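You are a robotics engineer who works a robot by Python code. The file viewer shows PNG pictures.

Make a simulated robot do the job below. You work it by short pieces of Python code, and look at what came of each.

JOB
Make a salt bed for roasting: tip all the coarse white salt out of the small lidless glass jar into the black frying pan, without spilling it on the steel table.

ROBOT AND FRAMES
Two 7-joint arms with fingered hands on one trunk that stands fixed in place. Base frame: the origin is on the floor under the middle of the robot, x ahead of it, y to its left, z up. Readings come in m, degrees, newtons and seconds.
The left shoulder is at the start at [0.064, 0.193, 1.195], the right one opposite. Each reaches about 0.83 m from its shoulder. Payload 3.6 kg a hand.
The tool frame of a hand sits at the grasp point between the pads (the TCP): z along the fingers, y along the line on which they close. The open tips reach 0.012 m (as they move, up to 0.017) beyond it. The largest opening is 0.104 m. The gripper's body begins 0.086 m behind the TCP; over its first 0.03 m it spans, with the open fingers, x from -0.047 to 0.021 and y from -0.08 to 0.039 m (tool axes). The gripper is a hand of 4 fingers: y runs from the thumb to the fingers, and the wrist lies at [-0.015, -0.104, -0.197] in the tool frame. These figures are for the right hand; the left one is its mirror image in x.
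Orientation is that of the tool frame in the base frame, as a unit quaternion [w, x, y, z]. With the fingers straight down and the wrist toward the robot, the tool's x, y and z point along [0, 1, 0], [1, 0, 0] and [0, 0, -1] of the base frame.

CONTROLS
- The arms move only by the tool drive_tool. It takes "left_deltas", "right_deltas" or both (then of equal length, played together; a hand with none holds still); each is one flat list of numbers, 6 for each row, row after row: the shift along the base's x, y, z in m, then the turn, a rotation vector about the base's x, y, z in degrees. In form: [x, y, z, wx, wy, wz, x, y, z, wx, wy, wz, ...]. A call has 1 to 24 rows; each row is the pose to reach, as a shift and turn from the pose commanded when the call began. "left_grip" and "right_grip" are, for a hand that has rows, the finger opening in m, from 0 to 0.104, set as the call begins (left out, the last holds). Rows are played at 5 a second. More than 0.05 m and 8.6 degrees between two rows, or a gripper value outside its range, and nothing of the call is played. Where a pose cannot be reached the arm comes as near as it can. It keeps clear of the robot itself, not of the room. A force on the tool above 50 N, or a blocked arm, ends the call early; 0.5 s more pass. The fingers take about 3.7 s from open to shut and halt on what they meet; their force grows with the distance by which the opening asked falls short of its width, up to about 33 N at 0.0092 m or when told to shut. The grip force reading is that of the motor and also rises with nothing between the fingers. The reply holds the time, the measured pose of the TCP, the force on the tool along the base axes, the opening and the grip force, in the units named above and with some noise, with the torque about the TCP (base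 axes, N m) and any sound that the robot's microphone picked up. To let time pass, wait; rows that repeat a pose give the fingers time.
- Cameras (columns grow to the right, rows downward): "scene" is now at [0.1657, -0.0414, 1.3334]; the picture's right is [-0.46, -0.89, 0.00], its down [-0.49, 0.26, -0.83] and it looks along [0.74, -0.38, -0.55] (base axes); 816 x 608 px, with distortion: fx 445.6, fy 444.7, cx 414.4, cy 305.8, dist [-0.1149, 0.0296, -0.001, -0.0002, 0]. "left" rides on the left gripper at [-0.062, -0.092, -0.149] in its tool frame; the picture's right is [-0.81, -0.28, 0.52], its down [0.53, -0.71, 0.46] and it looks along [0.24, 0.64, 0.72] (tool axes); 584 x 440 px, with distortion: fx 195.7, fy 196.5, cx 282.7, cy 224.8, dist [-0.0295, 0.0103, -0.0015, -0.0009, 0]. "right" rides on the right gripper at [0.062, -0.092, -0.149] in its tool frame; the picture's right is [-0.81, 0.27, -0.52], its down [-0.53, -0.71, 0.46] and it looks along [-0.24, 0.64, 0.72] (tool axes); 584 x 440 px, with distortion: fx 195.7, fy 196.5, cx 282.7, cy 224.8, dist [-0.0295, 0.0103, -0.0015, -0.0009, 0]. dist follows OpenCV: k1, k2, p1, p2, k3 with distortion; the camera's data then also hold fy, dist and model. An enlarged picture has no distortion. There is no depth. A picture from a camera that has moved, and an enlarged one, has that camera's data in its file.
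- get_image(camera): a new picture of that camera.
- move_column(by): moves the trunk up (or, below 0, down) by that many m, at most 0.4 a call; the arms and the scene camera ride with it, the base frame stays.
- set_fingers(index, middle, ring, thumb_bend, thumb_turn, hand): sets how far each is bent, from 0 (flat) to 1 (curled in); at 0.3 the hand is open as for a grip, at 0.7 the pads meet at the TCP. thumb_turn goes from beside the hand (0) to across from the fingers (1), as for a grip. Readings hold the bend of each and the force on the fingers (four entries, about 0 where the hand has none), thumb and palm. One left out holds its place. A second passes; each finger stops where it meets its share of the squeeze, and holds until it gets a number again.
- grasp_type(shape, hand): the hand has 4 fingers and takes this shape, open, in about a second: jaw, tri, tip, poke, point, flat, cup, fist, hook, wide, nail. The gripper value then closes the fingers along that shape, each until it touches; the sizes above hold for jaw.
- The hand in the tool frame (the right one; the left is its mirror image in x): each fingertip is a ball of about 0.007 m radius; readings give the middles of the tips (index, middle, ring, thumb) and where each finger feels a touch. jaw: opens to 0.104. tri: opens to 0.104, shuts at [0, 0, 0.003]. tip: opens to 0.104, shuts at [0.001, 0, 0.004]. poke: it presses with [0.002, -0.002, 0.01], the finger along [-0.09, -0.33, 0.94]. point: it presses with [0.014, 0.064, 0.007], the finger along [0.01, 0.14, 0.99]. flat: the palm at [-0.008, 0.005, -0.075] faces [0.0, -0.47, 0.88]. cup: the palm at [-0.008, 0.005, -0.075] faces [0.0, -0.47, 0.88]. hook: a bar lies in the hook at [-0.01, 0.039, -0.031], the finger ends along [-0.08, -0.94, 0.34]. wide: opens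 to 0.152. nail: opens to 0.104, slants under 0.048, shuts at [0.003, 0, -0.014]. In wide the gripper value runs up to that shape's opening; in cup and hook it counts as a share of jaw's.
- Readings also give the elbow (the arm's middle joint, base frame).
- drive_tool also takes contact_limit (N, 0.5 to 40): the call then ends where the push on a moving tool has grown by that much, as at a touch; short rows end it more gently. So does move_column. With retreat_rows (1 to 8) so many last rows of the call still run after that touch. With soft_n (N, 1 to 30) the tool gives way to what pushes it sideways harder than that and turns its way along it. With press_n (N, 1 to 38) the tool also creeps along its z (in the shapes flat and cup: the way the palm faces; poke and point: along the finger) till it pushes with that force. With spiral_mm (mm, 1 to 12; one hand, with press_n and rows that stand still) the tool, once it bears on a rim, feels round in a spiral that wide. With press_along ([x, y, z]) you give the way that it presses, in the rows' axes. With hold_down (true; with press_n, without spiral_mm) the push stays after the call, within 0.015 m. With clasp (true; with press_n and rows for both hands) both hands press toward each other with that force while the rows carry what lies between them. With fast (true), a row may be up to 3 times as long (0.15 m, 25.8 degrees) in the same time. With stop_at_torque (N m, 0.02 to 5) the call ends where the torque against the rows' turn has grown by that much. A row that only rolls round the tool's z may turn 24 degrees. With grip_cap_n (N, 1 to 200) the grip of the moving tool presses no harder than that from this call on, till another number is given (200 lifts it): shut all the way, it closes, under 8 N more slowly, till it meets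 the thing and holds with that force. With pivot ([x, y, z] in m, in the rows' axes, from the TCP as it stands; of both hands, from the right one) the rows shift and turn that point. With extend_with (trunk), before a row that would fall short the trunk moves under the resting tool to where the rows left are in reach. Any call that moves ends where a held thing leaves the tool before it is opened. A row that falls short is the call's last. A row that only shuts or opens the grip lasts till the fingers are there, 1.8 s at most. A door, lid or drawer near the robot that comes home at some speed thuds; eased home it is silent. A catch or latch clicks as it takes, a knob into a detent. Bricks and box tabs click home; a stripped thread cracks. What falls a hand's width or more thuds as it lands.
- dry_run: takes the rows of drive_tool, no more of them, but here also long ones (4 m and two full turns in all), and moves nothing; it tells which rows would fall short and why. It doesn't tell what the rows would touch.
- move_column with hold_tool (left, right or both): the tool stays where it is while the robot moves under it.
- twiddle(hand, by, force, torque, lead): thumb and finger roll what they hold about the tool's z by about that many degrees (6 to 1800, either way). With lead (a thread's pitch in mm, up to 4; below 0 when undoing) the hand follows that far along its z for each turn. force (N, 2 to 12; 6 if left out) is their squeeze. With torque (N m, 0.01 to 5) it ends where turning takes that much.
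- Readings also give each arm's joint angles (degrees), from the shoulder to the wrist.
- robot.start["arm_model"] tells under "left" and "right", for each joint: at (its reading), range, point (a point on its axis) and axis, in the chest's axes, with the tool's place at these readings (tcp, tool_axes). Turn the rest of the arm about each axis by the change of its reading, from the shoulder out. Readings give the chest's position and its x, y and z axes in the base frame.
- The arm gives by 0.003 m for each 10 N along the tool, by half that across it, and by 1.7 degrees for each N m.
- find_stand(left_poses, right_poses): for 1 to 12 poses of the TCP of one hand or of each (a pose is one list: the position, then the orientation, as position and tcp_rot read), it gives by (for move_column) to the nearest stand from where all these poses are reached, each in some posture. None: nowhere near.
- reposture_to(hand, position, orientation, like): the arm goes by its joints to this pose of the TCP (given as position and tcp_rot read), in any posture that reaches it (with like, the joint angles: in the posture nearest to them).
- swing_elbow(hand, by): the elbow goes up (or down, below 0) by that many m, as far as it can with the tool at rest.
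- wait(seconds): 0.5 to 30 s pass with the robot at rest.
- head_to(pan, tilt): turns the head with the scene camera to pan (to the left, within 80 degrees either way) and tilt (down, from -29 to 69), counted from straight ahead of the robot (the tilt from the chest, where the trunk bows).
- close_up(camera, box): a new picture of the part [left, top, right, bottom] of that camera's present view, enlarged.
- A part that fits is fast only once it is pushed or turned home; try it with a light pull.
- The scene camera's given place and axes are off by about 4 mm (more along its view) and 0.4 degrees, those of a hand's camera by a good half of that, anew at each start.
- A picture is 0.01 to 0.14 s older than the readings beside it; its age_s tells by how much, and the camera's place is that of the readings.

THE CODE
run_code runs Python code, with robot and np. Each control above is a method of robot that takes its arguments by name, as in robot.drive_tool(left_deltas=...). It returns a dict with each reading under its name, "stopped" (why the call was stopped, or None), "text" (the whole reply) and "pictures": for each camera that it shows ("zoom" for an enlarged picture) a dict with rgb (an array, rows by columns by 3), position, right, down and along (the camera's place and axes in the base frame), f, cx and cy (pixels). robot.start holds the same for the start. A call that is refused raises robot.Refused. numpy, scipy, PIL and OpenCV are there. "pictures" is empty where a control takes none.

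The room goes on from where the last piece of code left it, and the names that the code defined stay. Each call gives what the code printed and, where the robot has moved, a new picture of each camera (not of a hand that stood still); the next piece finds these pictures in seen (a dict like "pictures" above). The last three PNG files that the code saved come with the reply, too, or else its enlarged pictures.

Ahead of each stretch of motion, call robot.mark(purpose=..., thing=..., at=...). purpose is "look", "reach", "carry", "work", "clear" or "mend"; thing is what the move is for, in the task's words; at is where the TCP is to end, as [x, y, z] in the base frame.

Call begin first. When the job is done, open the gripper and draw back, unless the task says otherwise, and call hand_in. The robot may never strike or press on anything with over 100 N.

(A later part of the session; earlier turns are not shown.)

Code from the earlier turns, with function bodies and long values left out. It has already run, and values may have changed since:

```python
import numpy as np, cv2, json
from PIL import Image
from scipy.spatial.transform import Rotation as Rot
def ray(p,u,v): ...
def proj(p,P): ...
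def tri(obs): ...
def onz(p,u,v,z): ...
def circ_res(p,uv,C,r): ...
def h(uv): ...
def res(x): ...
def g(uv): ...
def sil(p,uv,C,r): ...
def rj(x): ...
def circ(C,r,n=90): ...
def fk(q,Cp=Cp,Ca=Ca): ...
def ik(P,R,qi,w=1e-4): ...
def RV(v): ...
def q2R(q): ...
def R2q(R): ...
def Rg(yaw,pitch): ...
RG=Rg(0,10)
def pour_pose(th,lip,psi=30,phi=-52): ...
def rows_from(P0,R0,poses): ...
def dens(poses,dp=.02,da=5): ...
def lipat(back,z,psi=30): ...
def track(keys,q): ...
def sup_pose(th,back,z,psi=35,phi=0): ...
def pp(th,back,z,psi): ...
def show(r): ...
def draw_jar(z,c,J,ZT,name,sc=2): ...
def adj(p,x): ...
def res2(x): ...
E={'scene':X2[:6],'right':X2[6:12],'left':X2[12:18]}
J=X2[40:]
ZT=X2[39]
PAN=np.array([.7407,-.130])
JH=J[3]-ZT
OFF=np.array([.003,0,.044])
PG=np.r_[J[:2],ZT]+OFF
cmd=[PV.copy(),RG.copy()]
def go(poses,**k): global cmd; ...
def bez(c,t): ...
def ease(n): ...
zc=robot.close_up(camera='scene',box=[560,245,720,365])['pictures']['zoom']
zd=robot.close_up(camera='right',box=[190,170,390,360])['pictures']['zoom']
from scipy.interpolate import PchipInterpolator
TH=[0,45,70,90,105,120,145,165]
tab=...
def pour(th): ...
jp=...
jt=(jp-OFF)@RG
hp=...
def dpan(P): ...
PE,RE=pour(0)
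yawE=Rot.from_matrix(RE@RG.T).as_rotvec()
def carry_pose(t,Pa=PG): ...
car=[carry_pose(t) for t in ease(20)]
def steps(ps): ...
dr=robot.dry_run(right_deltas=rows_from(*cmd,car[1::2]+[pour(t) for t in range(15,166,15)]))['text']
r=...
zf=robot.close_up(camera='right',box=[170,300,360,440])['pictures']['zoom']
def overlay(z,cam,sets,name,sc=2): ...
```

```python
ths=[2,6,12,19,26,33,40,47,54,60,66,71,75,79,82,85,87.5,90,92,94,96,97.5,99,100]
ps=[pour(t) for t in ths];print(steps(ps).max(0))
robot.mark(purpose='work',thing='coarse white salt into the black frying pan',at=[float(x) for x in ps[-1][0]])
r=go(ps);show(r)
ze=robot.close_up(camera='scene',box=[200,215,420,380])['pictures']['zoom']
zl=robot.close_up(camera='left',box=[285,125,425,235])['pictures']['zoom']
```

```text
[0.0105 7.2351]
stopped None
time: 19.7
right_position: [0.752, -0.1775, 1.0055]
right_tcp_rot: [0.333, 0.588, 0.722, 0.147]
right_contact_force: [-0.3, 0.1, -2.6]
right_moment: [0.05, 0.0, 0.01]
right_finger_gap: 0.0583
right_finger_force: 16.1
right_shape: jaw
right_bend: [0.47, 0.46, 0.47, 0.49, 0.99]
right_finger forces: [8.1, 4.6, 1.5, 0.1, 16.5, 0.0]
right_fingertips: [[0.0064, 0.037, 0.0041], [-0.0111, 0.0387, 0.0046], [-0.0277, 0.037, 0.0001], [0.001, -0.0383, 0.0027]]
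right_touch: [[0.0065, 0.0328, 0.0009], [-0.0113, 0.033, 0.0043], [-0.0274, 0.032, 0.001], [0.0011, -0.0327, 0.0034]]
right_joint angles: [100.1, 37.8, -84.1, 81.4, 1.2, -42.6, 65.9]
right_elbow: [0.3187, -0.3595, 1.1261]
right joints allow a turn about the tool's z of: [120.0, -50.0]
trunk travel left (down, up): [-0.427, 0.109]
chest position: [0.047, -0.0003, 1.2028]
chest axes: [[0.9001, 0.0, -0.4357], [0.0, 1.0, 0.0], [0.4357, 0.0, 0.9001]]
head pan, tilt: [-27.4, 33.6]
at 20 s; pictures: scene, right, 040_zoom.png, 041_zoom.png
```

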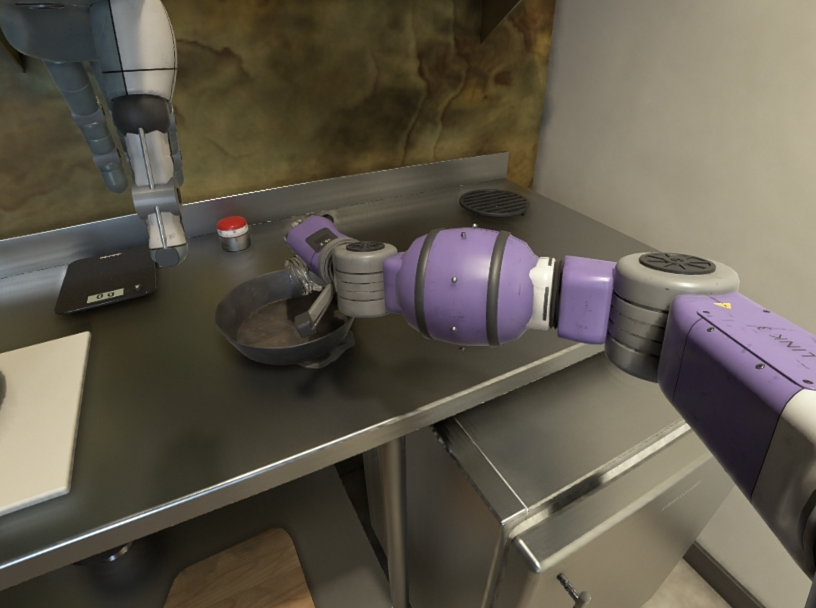

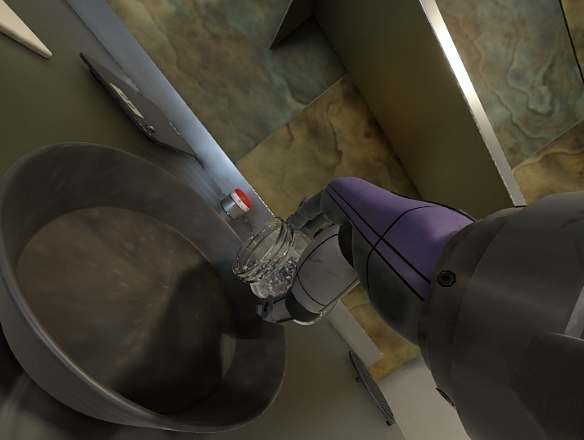

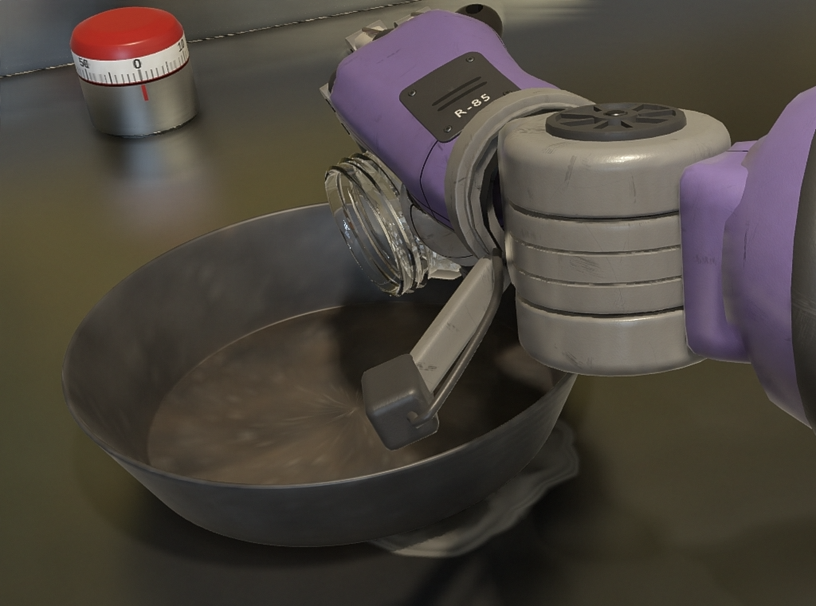

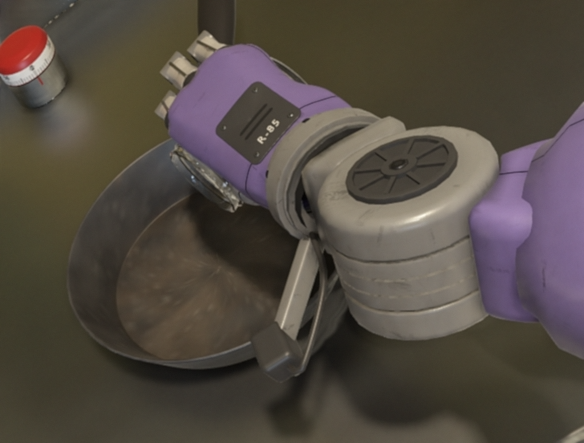

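```python
ps=[pour(t) for t in np.linspace(100,126,25)[1:]]
robot.mark(purpose='work',thing='coarse white salt into the black frying pan',at=[float(x) for x in ps[-1][0]])
r=go(ps);show(r)
zr=robot.close_up(camera='right',box=[60,170,360,400])['pictures']['zoom']
```

```text
stopped None
time: 25.0
right_position: [0.7496, -0.153, 1.0082]
right_tcp_rot: [0.486, 0.467, 0.738, 0.031]
right_contact_force: [0.7, 0.6, -3.1]
right_moment: [0.02, 0.02, 0.03]
right_finger_gap: 0.0582
right_finger_force: 15.8
right_shape: jaw
right_bend: [0.47, 0.47, 0.47, 0.49, 0.99]
right_finger forces: [8.6, 4.7, 1.5, 0.0, 16.4, 0.0]
right_fingertips: [[0.0064, 0.037, 0.0041], [-0.0111, 0.0387, 0.0046], [-0.0277, 0.037, 0.0001], [0.001, -0.0383, 0.0027]]
right_touch: [[0.0055, 0.0332, 0.0008], [-0.0114, 0.0334, 0.004], [-0.0265, 0.0313, 0.0002], [0.0008, -0.0334, 0.0033]]
right_joint angles: [102.3, 33.6, -92.0, 82.8, -10.3, -49.3, 54.3]
right_elbow: [0.3351, -0.3398, 1.1293]
right joints allow a turn about the tool's z of: [110.0, -50.0]
trunk travel left (down, up): [-0.427, 0.109]
chest position: [0.0469, -0.0002, 1.203]
chest axes: [[0.9003, -0.0001, -0.4353], [0.0, 1.0, -0.0001], [0.4353, 0.0001, 0.9003]]
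head pan, tilt: [-27.4, 33.6]
at 25 s; pictures: scene, right, 044_zoom.png
```

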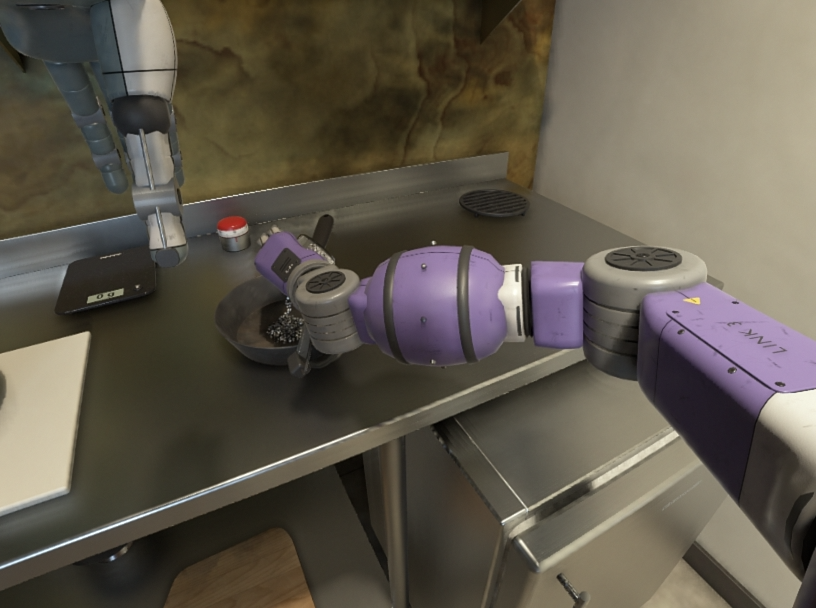

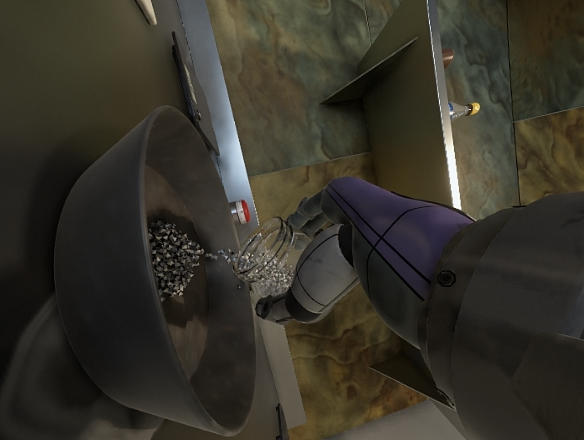

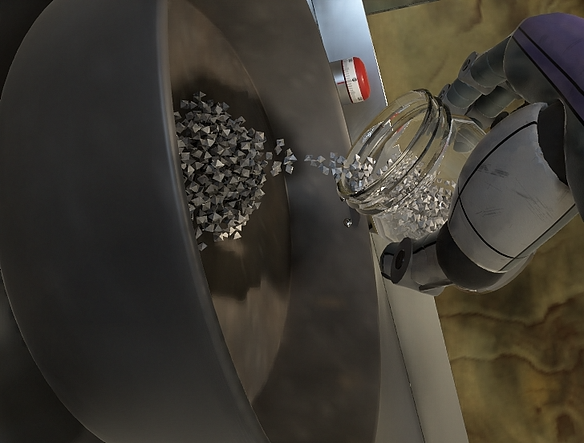

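```python
def pour2(th):
    b,z,psi=tab(th);u=np.clip((th-126)/30,0,1);u=u*u*(3-2*u)
    return pp(th,b-.012*u,z+.003*u,psi)
ps=[pour2(t) for t in 126+39*(np.arange(1,25)/24)**1.15]
for P,R in ps[3::4]:
    dh=[dpan(P+R@np.array(c))[0]-rr for c,rr in hp];print(np.round(min(dh),3),np.argmin(dh),end='; ')
robot.mark(purpose='work',thing='coarse white salt into the black frying pan',at=[float(x) for x in ps[-1][0]])
r=go(ps);show(r)
zr=robot.close_up(camera='right',box=[205,200,355,335])['pictures']['zoom']
ze=robot.close_up(camera='scene',box=[230,205,350,305])['pictures']['zoom']
zl=robot.close_up(camera='left',box=[285,115,405,225])['pictures']['zoom']
```

```text
0.046 1; 0.041 9; 0.033 9; 0.026 9; 0.022 9; 0.02 9; stopped None
time: 30.3
right_position: [0.7347, -0.1067, 1.038]
right_tcp_rot: [0.681, 0.259, 0.67, -0.14]
right_contact_force: [0.2, 0.1, -1.1]
right_moment: [0.0, 0.0, 0.0]
right_finger_gap: 0.0588
right_finger_force: 15.8
right_shape: jaw
right_bend: [0.48, 0.47, 0.47, 0.47, 0.99]
right_finger forces: [8.6, 5.2, 1.5, 0.1, 16.5, 0.2]
right_fingertips: [[0.0065, 0.0357, 0.004], [-0.0113, 0.0376, 0.0042], [-0.0279, 0.0367, 0.0008], [0.0011, -0.0399, 0.0033]]
right_touch: [[0.0062, 0.0322, 0.0008], [-0.0114, 0.0321, 0.004], [-0.0275, 0.0305, 0.0013], [0.0013, -0.0331, 0.004]]
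right_joint angles: [106.4, 26.7, -104.7, 84.4, -24.0, -60.0, 34.1]
right_elbow: [0.353, -0.3081, 1.1404]
right joints allow a turn about the tool's z of: [90.0, -90.0]
trunk travel left (down, up): [-0.427, 0.109]
chest position: [0.0469, -0.0004, 1.2028]
chest axes: [[0.9002, 0.0, -0.4356], [0.0, 1.0, 0.0001], [0.4356, -0.0001, 0.9002]]
head pan, tilt: [-27.4, 33.6]
at 30 s; pictures: scene, right, 047_zoom.png, 048_zoom.png, 049_zoom.png
```

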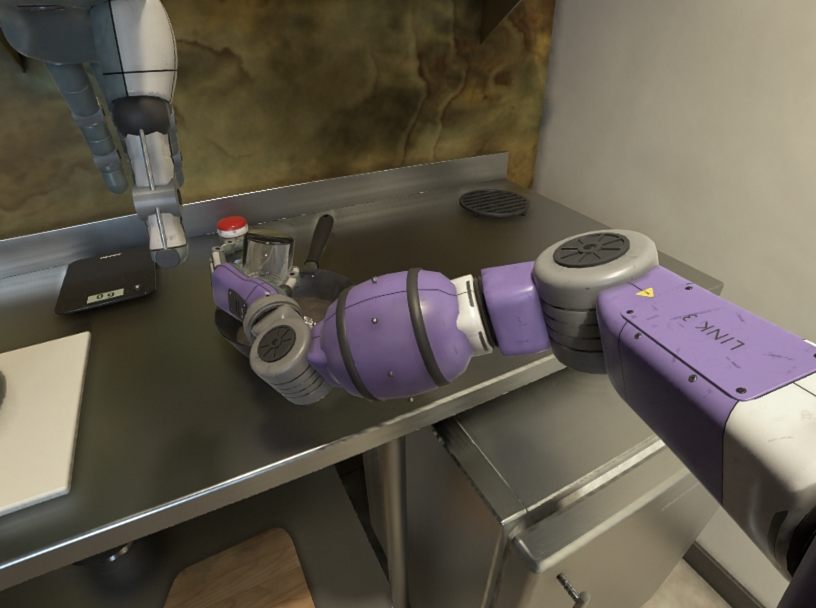

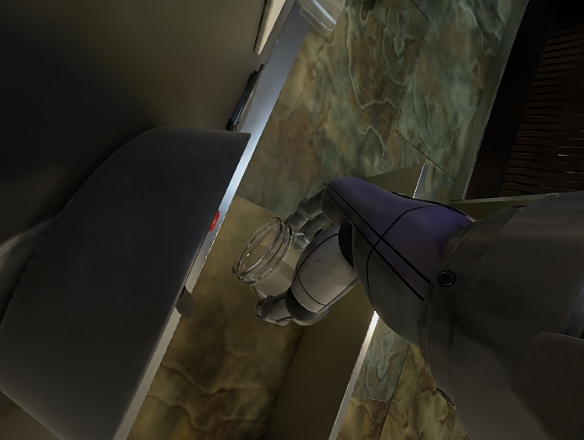

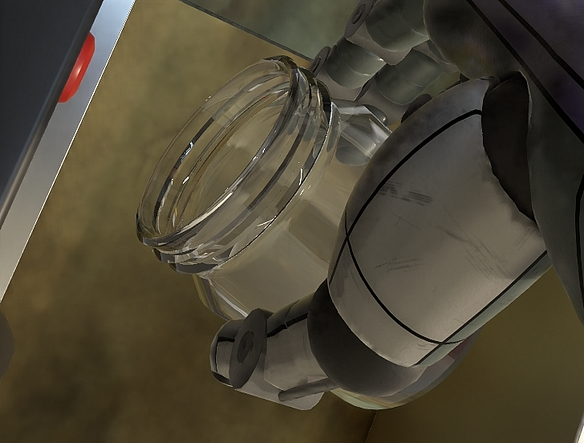

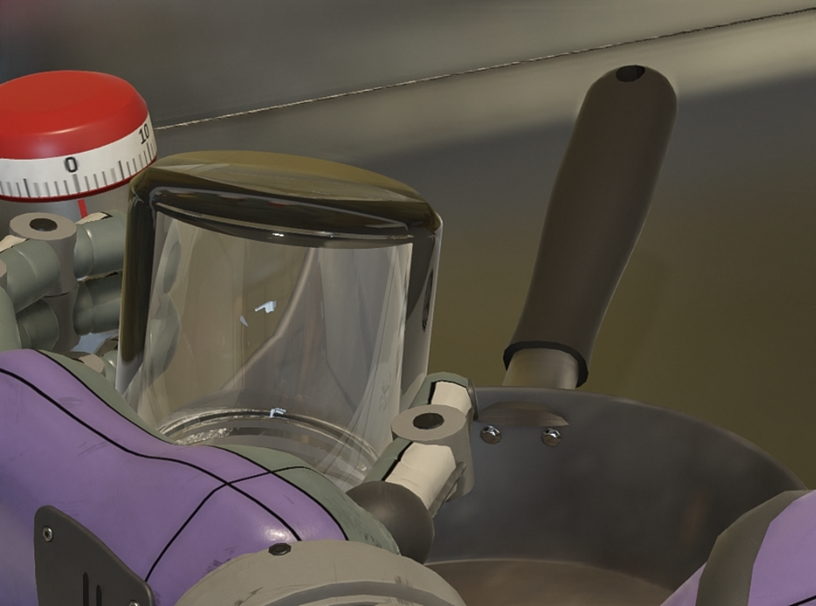

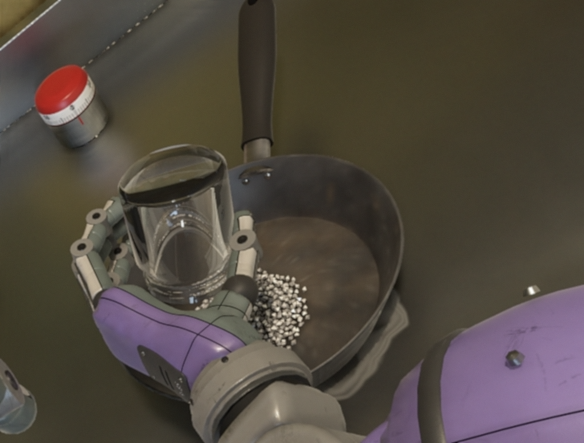

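```python
PS=PG+np.array([.008,0,0])   # a little farther from the table's edge
def unpour(th):
    P,R=pour2(th);P=P.copy();P[2]=pour2(165)[0][2]+(PE[2]-pour2(165)[0][2])*(1-th/165);return P,R
w=np.r_[2.5,5,7,np.ones(18)*8,6,4,2];ths=165*(1-np.cumsum(w)/w.sum());ths[-1]=0
ps=[unpour(t) for t in ths];print(steps(ps).max(0))
print(min(dpan(P+jt@R.T).min() for P,R in ps),min(dpan(P+R@np.array(c))[0]-rr for P,R in ps for c,rr in hp))
back=[carry_pose(1-t,PS+[0,0,.007]) for t in ease(19)]
dr=robot.dry_run(right_deltas=rows_from(*cmd,ps[1::2]+back[::2]))['text'];print(dr)
if 'every row' in dr:
    robot.mark(purpose='carry',thing='small lidless glass jar',at=[float(x) for x in PS])
    r=go(ps);print(r['stopped'],r['right_position'],r['right_joint angles'])
    ze=robot.close_up(camera='scene',box=[180,195,460,405])['pictures']['zoom']
    if not r['stopped']:
        r=go(back);show(r)
        zc=robot.close_up(camera='scene',box=[560,235,720,355])['pictures']['zoom']
        zd3=robot.close_up(camera='right',box=[190,170,390,360])['pictures']['zoom']
```

```text
[0.0122 8.002 ]
0.01997627233645913 0.02280675913778776
every row is in reach
right fingertips at the last pose, as now bent (base frame): [[0.557, -0.641, 0.973], [0.555, -0.642, 0.956], [0.549, -0.642, 0.94], [0.556, -0.566, 0.968]]
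None [0.7215, -0.281, 1.0425] [65.2, 46.8, -34.7, 83.8, 19.9, -19.9, 120.5]
stopped None
time: 39.5
right_position: [0.554, -0.6056, 0.9665]
right_tcp_rot: [0.002, 0.766, -0.001, 0.643]
right_contact_force: [-0.3, -0.4, -1.0]
right_moment: [0.0, 0.03, -0.03]
right_finger_gap: 0.0585
right_finger_force: 15.9
right_shape: jaw
right_bend: [0.48, 0.47, 0.48, 0.48, 0.99]
right_finger forces: [8.9, 6.0, 2.0, 0.0, 17.4, 0.0]
right_fingertips: [[0.0065, 0.0357, 0.004], [-0.0123, 0.0377, 0.004], [-0.0266, 0.0371, -0.0008], [0.0011, -0.0399, 0.0033]]
right_touch: [[0.0068, 0.0329, 0.0004], [-0.0114, 0.0329, 0.003], [-0.0264, 0.0318, -0.0004], [0.0017, -0.0338, 0.003]]
right_joint angles: [22.3, 44.9, 15.5, 87.9, -16.9, -28.7, 145.6]
right_elbow: [0.0788, -0.4187, 0.9783]
right joints allow a turn about the tool's z of: [150.0, -100.0]
trunk travel left (down, up): [-0.427, 0.109]
chest position: [0.0463, -0.0003, 1.2035]
chest axes: [[0.8999, 0.0, -0.436], [0.0, 1.0, 0.0001], [0.436, -0.0001, 0.8999]]
head pan, tilt: [-27.4, 33.6]
at 40 s; pictures: scene, right, 053_zoom.png, 055_zoom.png, 056_zoom.png
```

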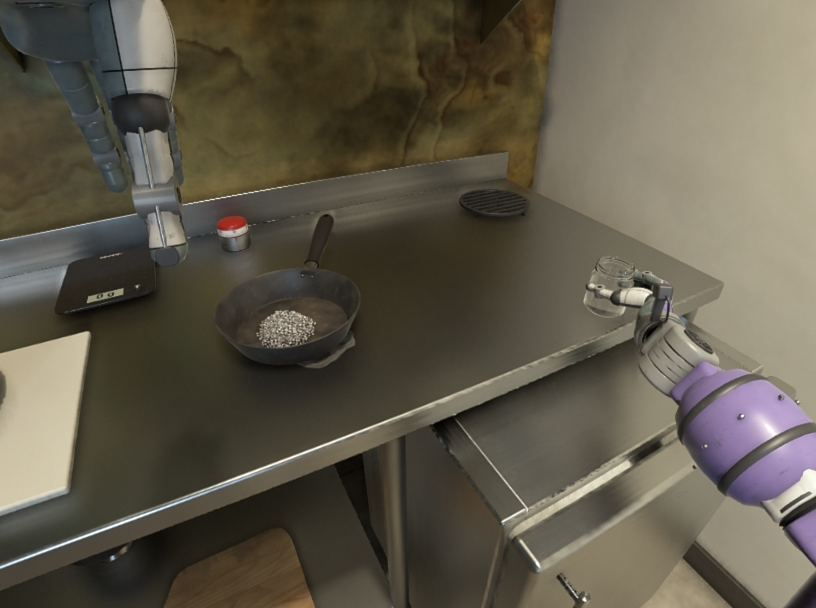

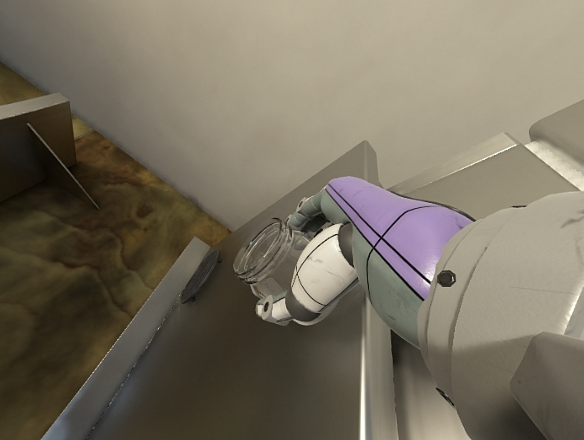

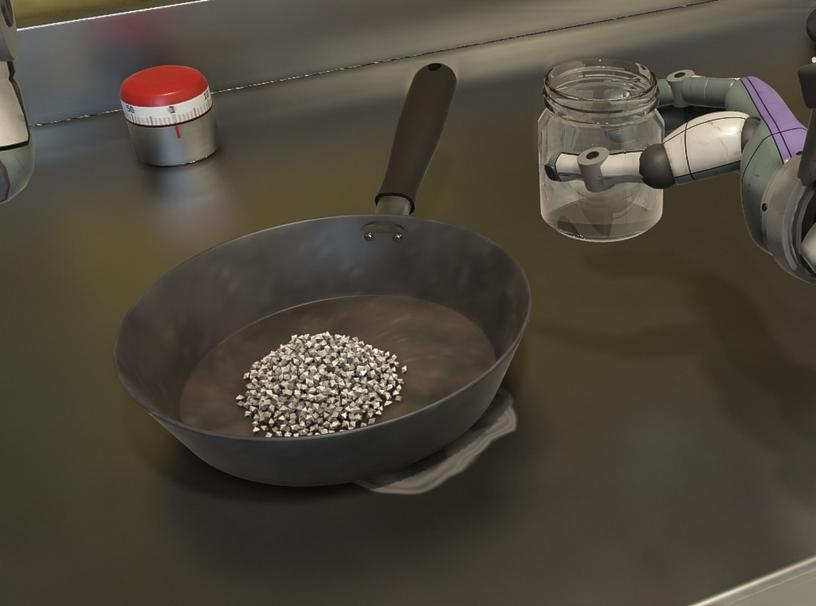

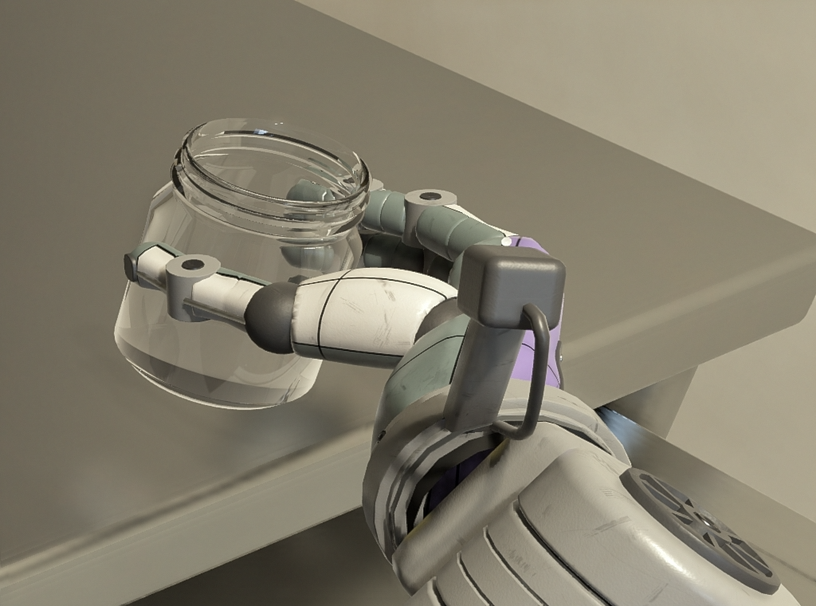

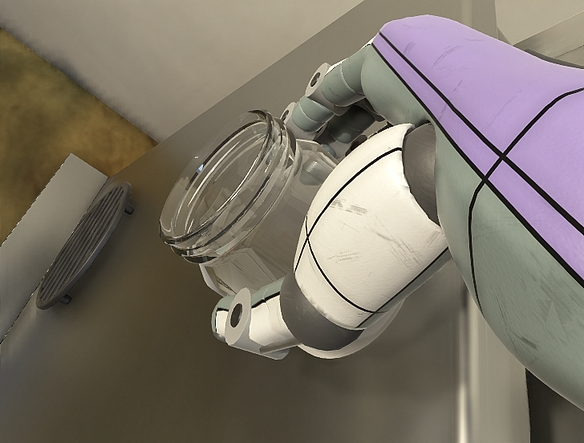

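```python
robot.mark(purpose='carry',thing='small lidless glass jar',at=[float(x) for x in PS])
r=go([(PS+[0,0,d],RG) for d in (.0045,.0025,.001,0,-.001)],contact_limit=3);show(r)
```

```text
stopped None
time: 40.9
right_position: [0.5512, -0.606, 0.9621]
right_tcp_rot: [0.002, 0.766, -0.001, 0.643]
right_contact_force: [-0.2, 0.6, 1.0]
right_moment: [-0.05, 0.0, 0.04]
right_finger_gap: 0.0588
right_finger_force: 15.8
right_shape: jaw
right_bend: [0.47, 0.47, 0.48, 0.48, 0.99]
right_finger forces: [9.3, 5.6, 1.7, 0.0, 17.2, 0.0]
right_fingertips: [[0.0065, 0.0357, 0.004], [-0.0108, 0.0368, 0.0042], [-0.0273, 0.0378, 0.0], [0.0023, -0.0392, 0.0032]]
right_touch: [[0.0055, 0.033, 0.0034], [-0.0105, 0.0316, 0.0035], [-0.0276, 0.0313, 0.0004], [0.0016, -0.0344, 0.0035]]
right_joint angles: [22.4, 43.9, 15.8, 87.3, -17.9, -27.8, 145.5]
right_elbow: [0.0775, -0.4136, 0.9741]
right joints allow a turn about the tool's z of: [150.0, -100.0]
trunk travel left (down, up): [-0.427, 0.109]
chest position: [0.0461, -0.0001, 1.2036]
chest axes: [[0.9001, 0.0, -0.4358], [0.0, 1.0, -0.0001], [0.4358, 0.0001, 0.9001]]
head pan, tilt: [-27.4, 33.6]
at 41 s; pictures: scene, right
```

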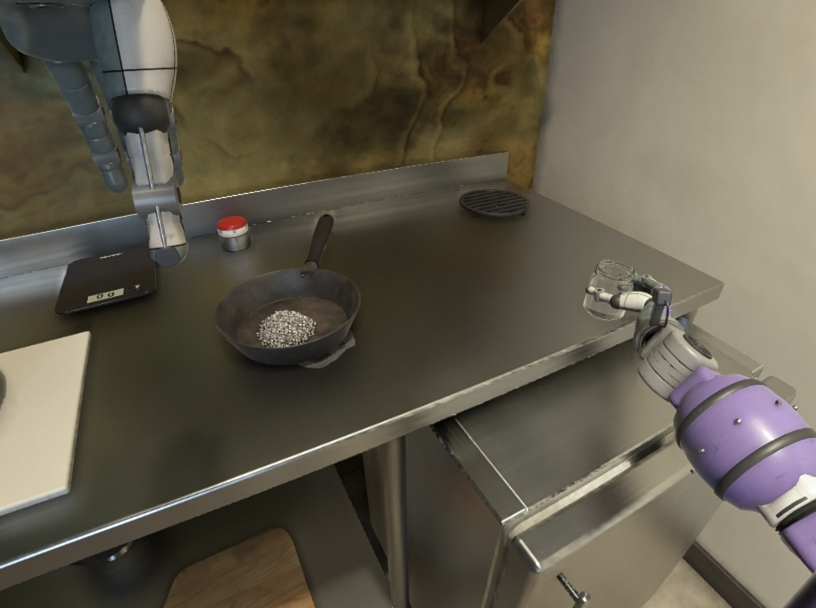

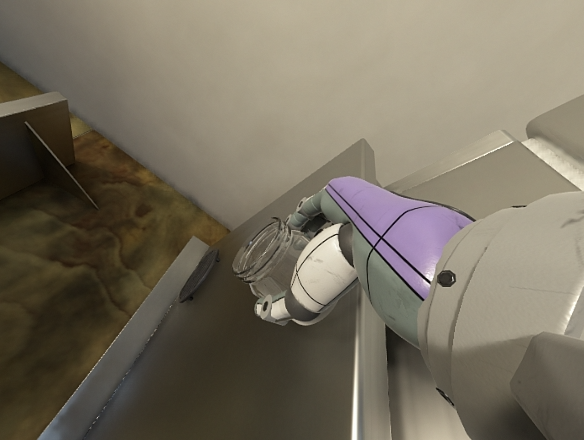

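```python
Pn=cmd[0].copy();PB=np.array([.42,-.60,1.06])
robot.mark(purpose='clear',thing='small lidless glass jar',at=[float(x) for x in PB])
r=go([(Pn,RG)],right_grip=0.104);print(r['stopped'],r['right_finger_gap'],r['right_finger forces'],r['right_contact_force'])
if r['right_finger_gap']>.095:
    r=go([(bez([Pn,[.49,Pn[1],.972],[.45,Pn[1],.99],PB],t),RG) for t in ease(9)]);show(r)
zc=robot.close_up(camera='scene',box=[555,240,665,335])['pictures']['zoom']
ze=robot.close_up(camera='scene',box=[110,200,490,480])['pictures']['zoom']
zl=robot.close_up(camera='left',box=[270,110,420,250])['pictures']['zoom']
```

```text
None 0.0968 [0.0, 0.1, 0.0, 0.0, 0.0, 0.0] [0.1, -0.2, -0.1]
stopped None
time: 44.8
right_position: [0.4189, -0.6015, 1.06]
right_tcp_rot: [0.001, 0.768, -0.001, 0.641]
right_contact_force: [-0.2, 0.2, -0.4]
right_moment: [0.0, 0.01, 0.04]
right_finger_gap: 0.0968
right_finger_force: 0.0
right_shape: jaw
right_bend: [0.33, 0.3, 0.3, 0.35, 0.97]
right_finger forces: [0.0, 0.0, 0.1, 0.0, 0.0, 0.0]
right_fingertips: [[0.0059, 0.0547, 0.0035], [-0.0113, 0.0588, 0.0048], [-0.0281, 0.0604, 0.0], [0.0004, -0.0605, 0.0006]]
right_joint angles: [-18.2, 47.2, 49.2, 117.5, 2.1, -35.8, 143.3]
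right_elbow: [-0.0571, -0.4368, 1.0412]
right joints allow a turn about the tool's z of: [160.0, -360.0]
trunk travel left (down, up): [-0.427, 0.109]
chest position: [0.0449, -0.0008, 1.2058]
chest axes: [[0.9009, 0.0, -0.434], [0.0, 1.0, 0.0], [0.434, 0.0, 0.9009]]
head pan, tilt: [-27.4, 33.6]
at 45 s; pictures: scene, right, 062_zoom.png, 063_zoom.png, 064_zoom.png
```

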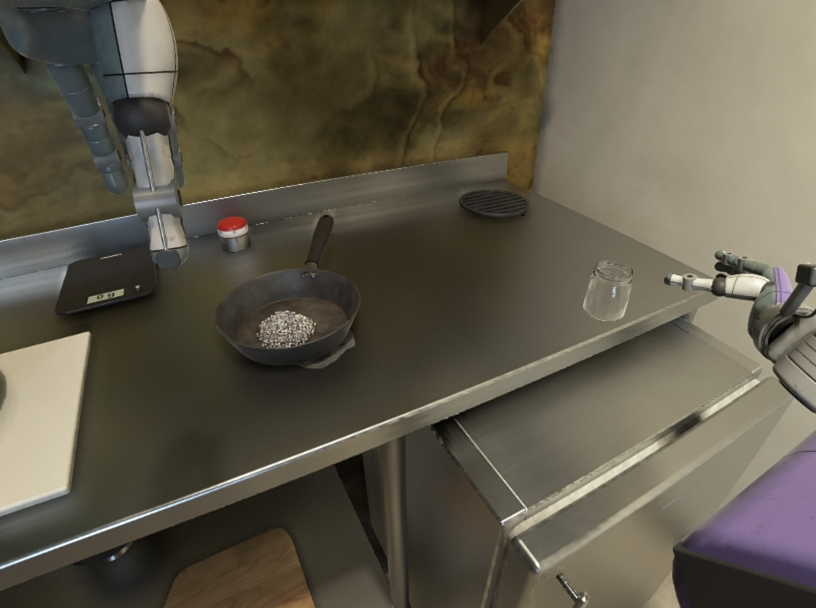

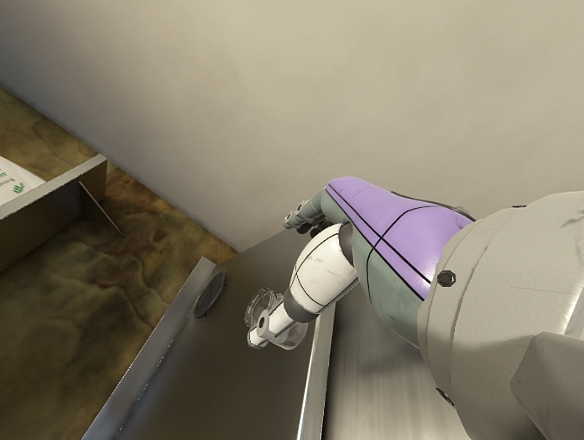

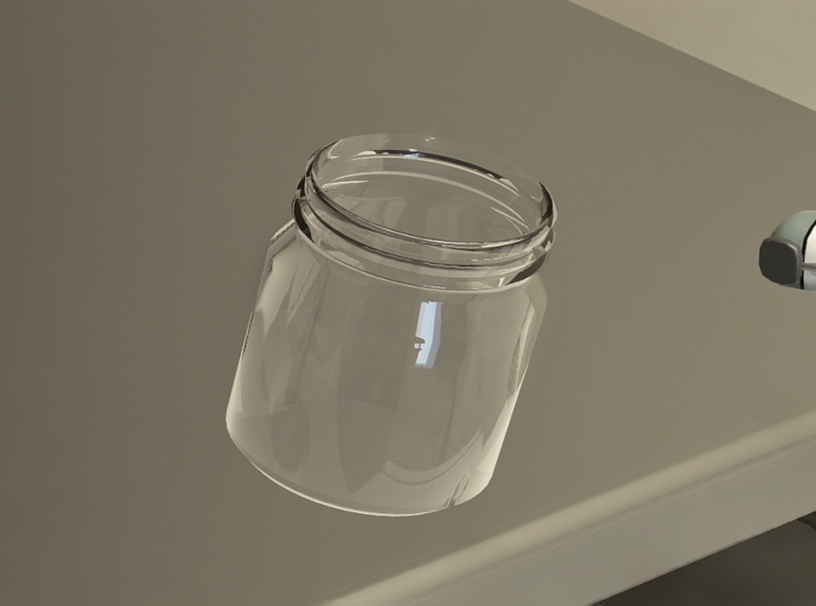

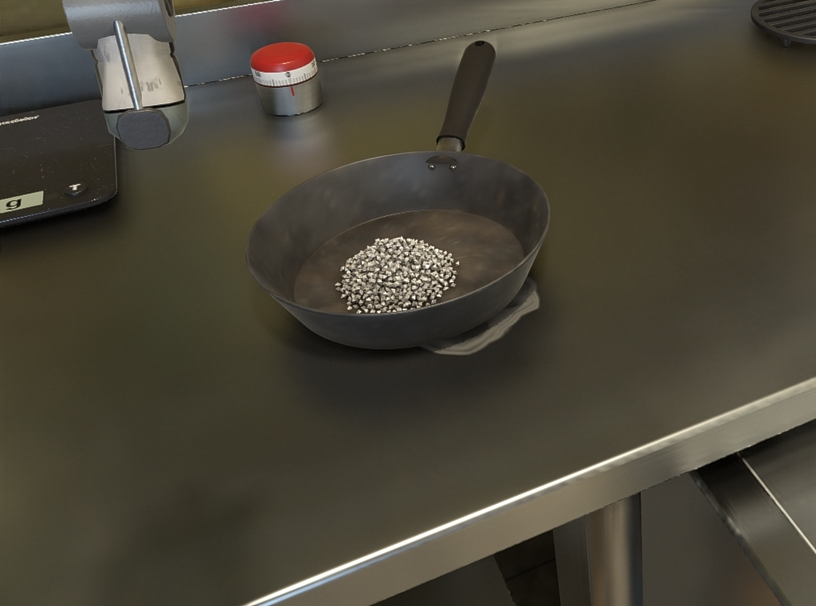

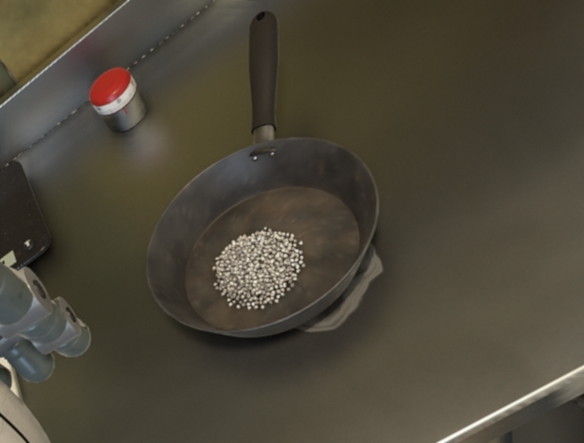

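Request:
hand_in()

```text
Handed in.
```

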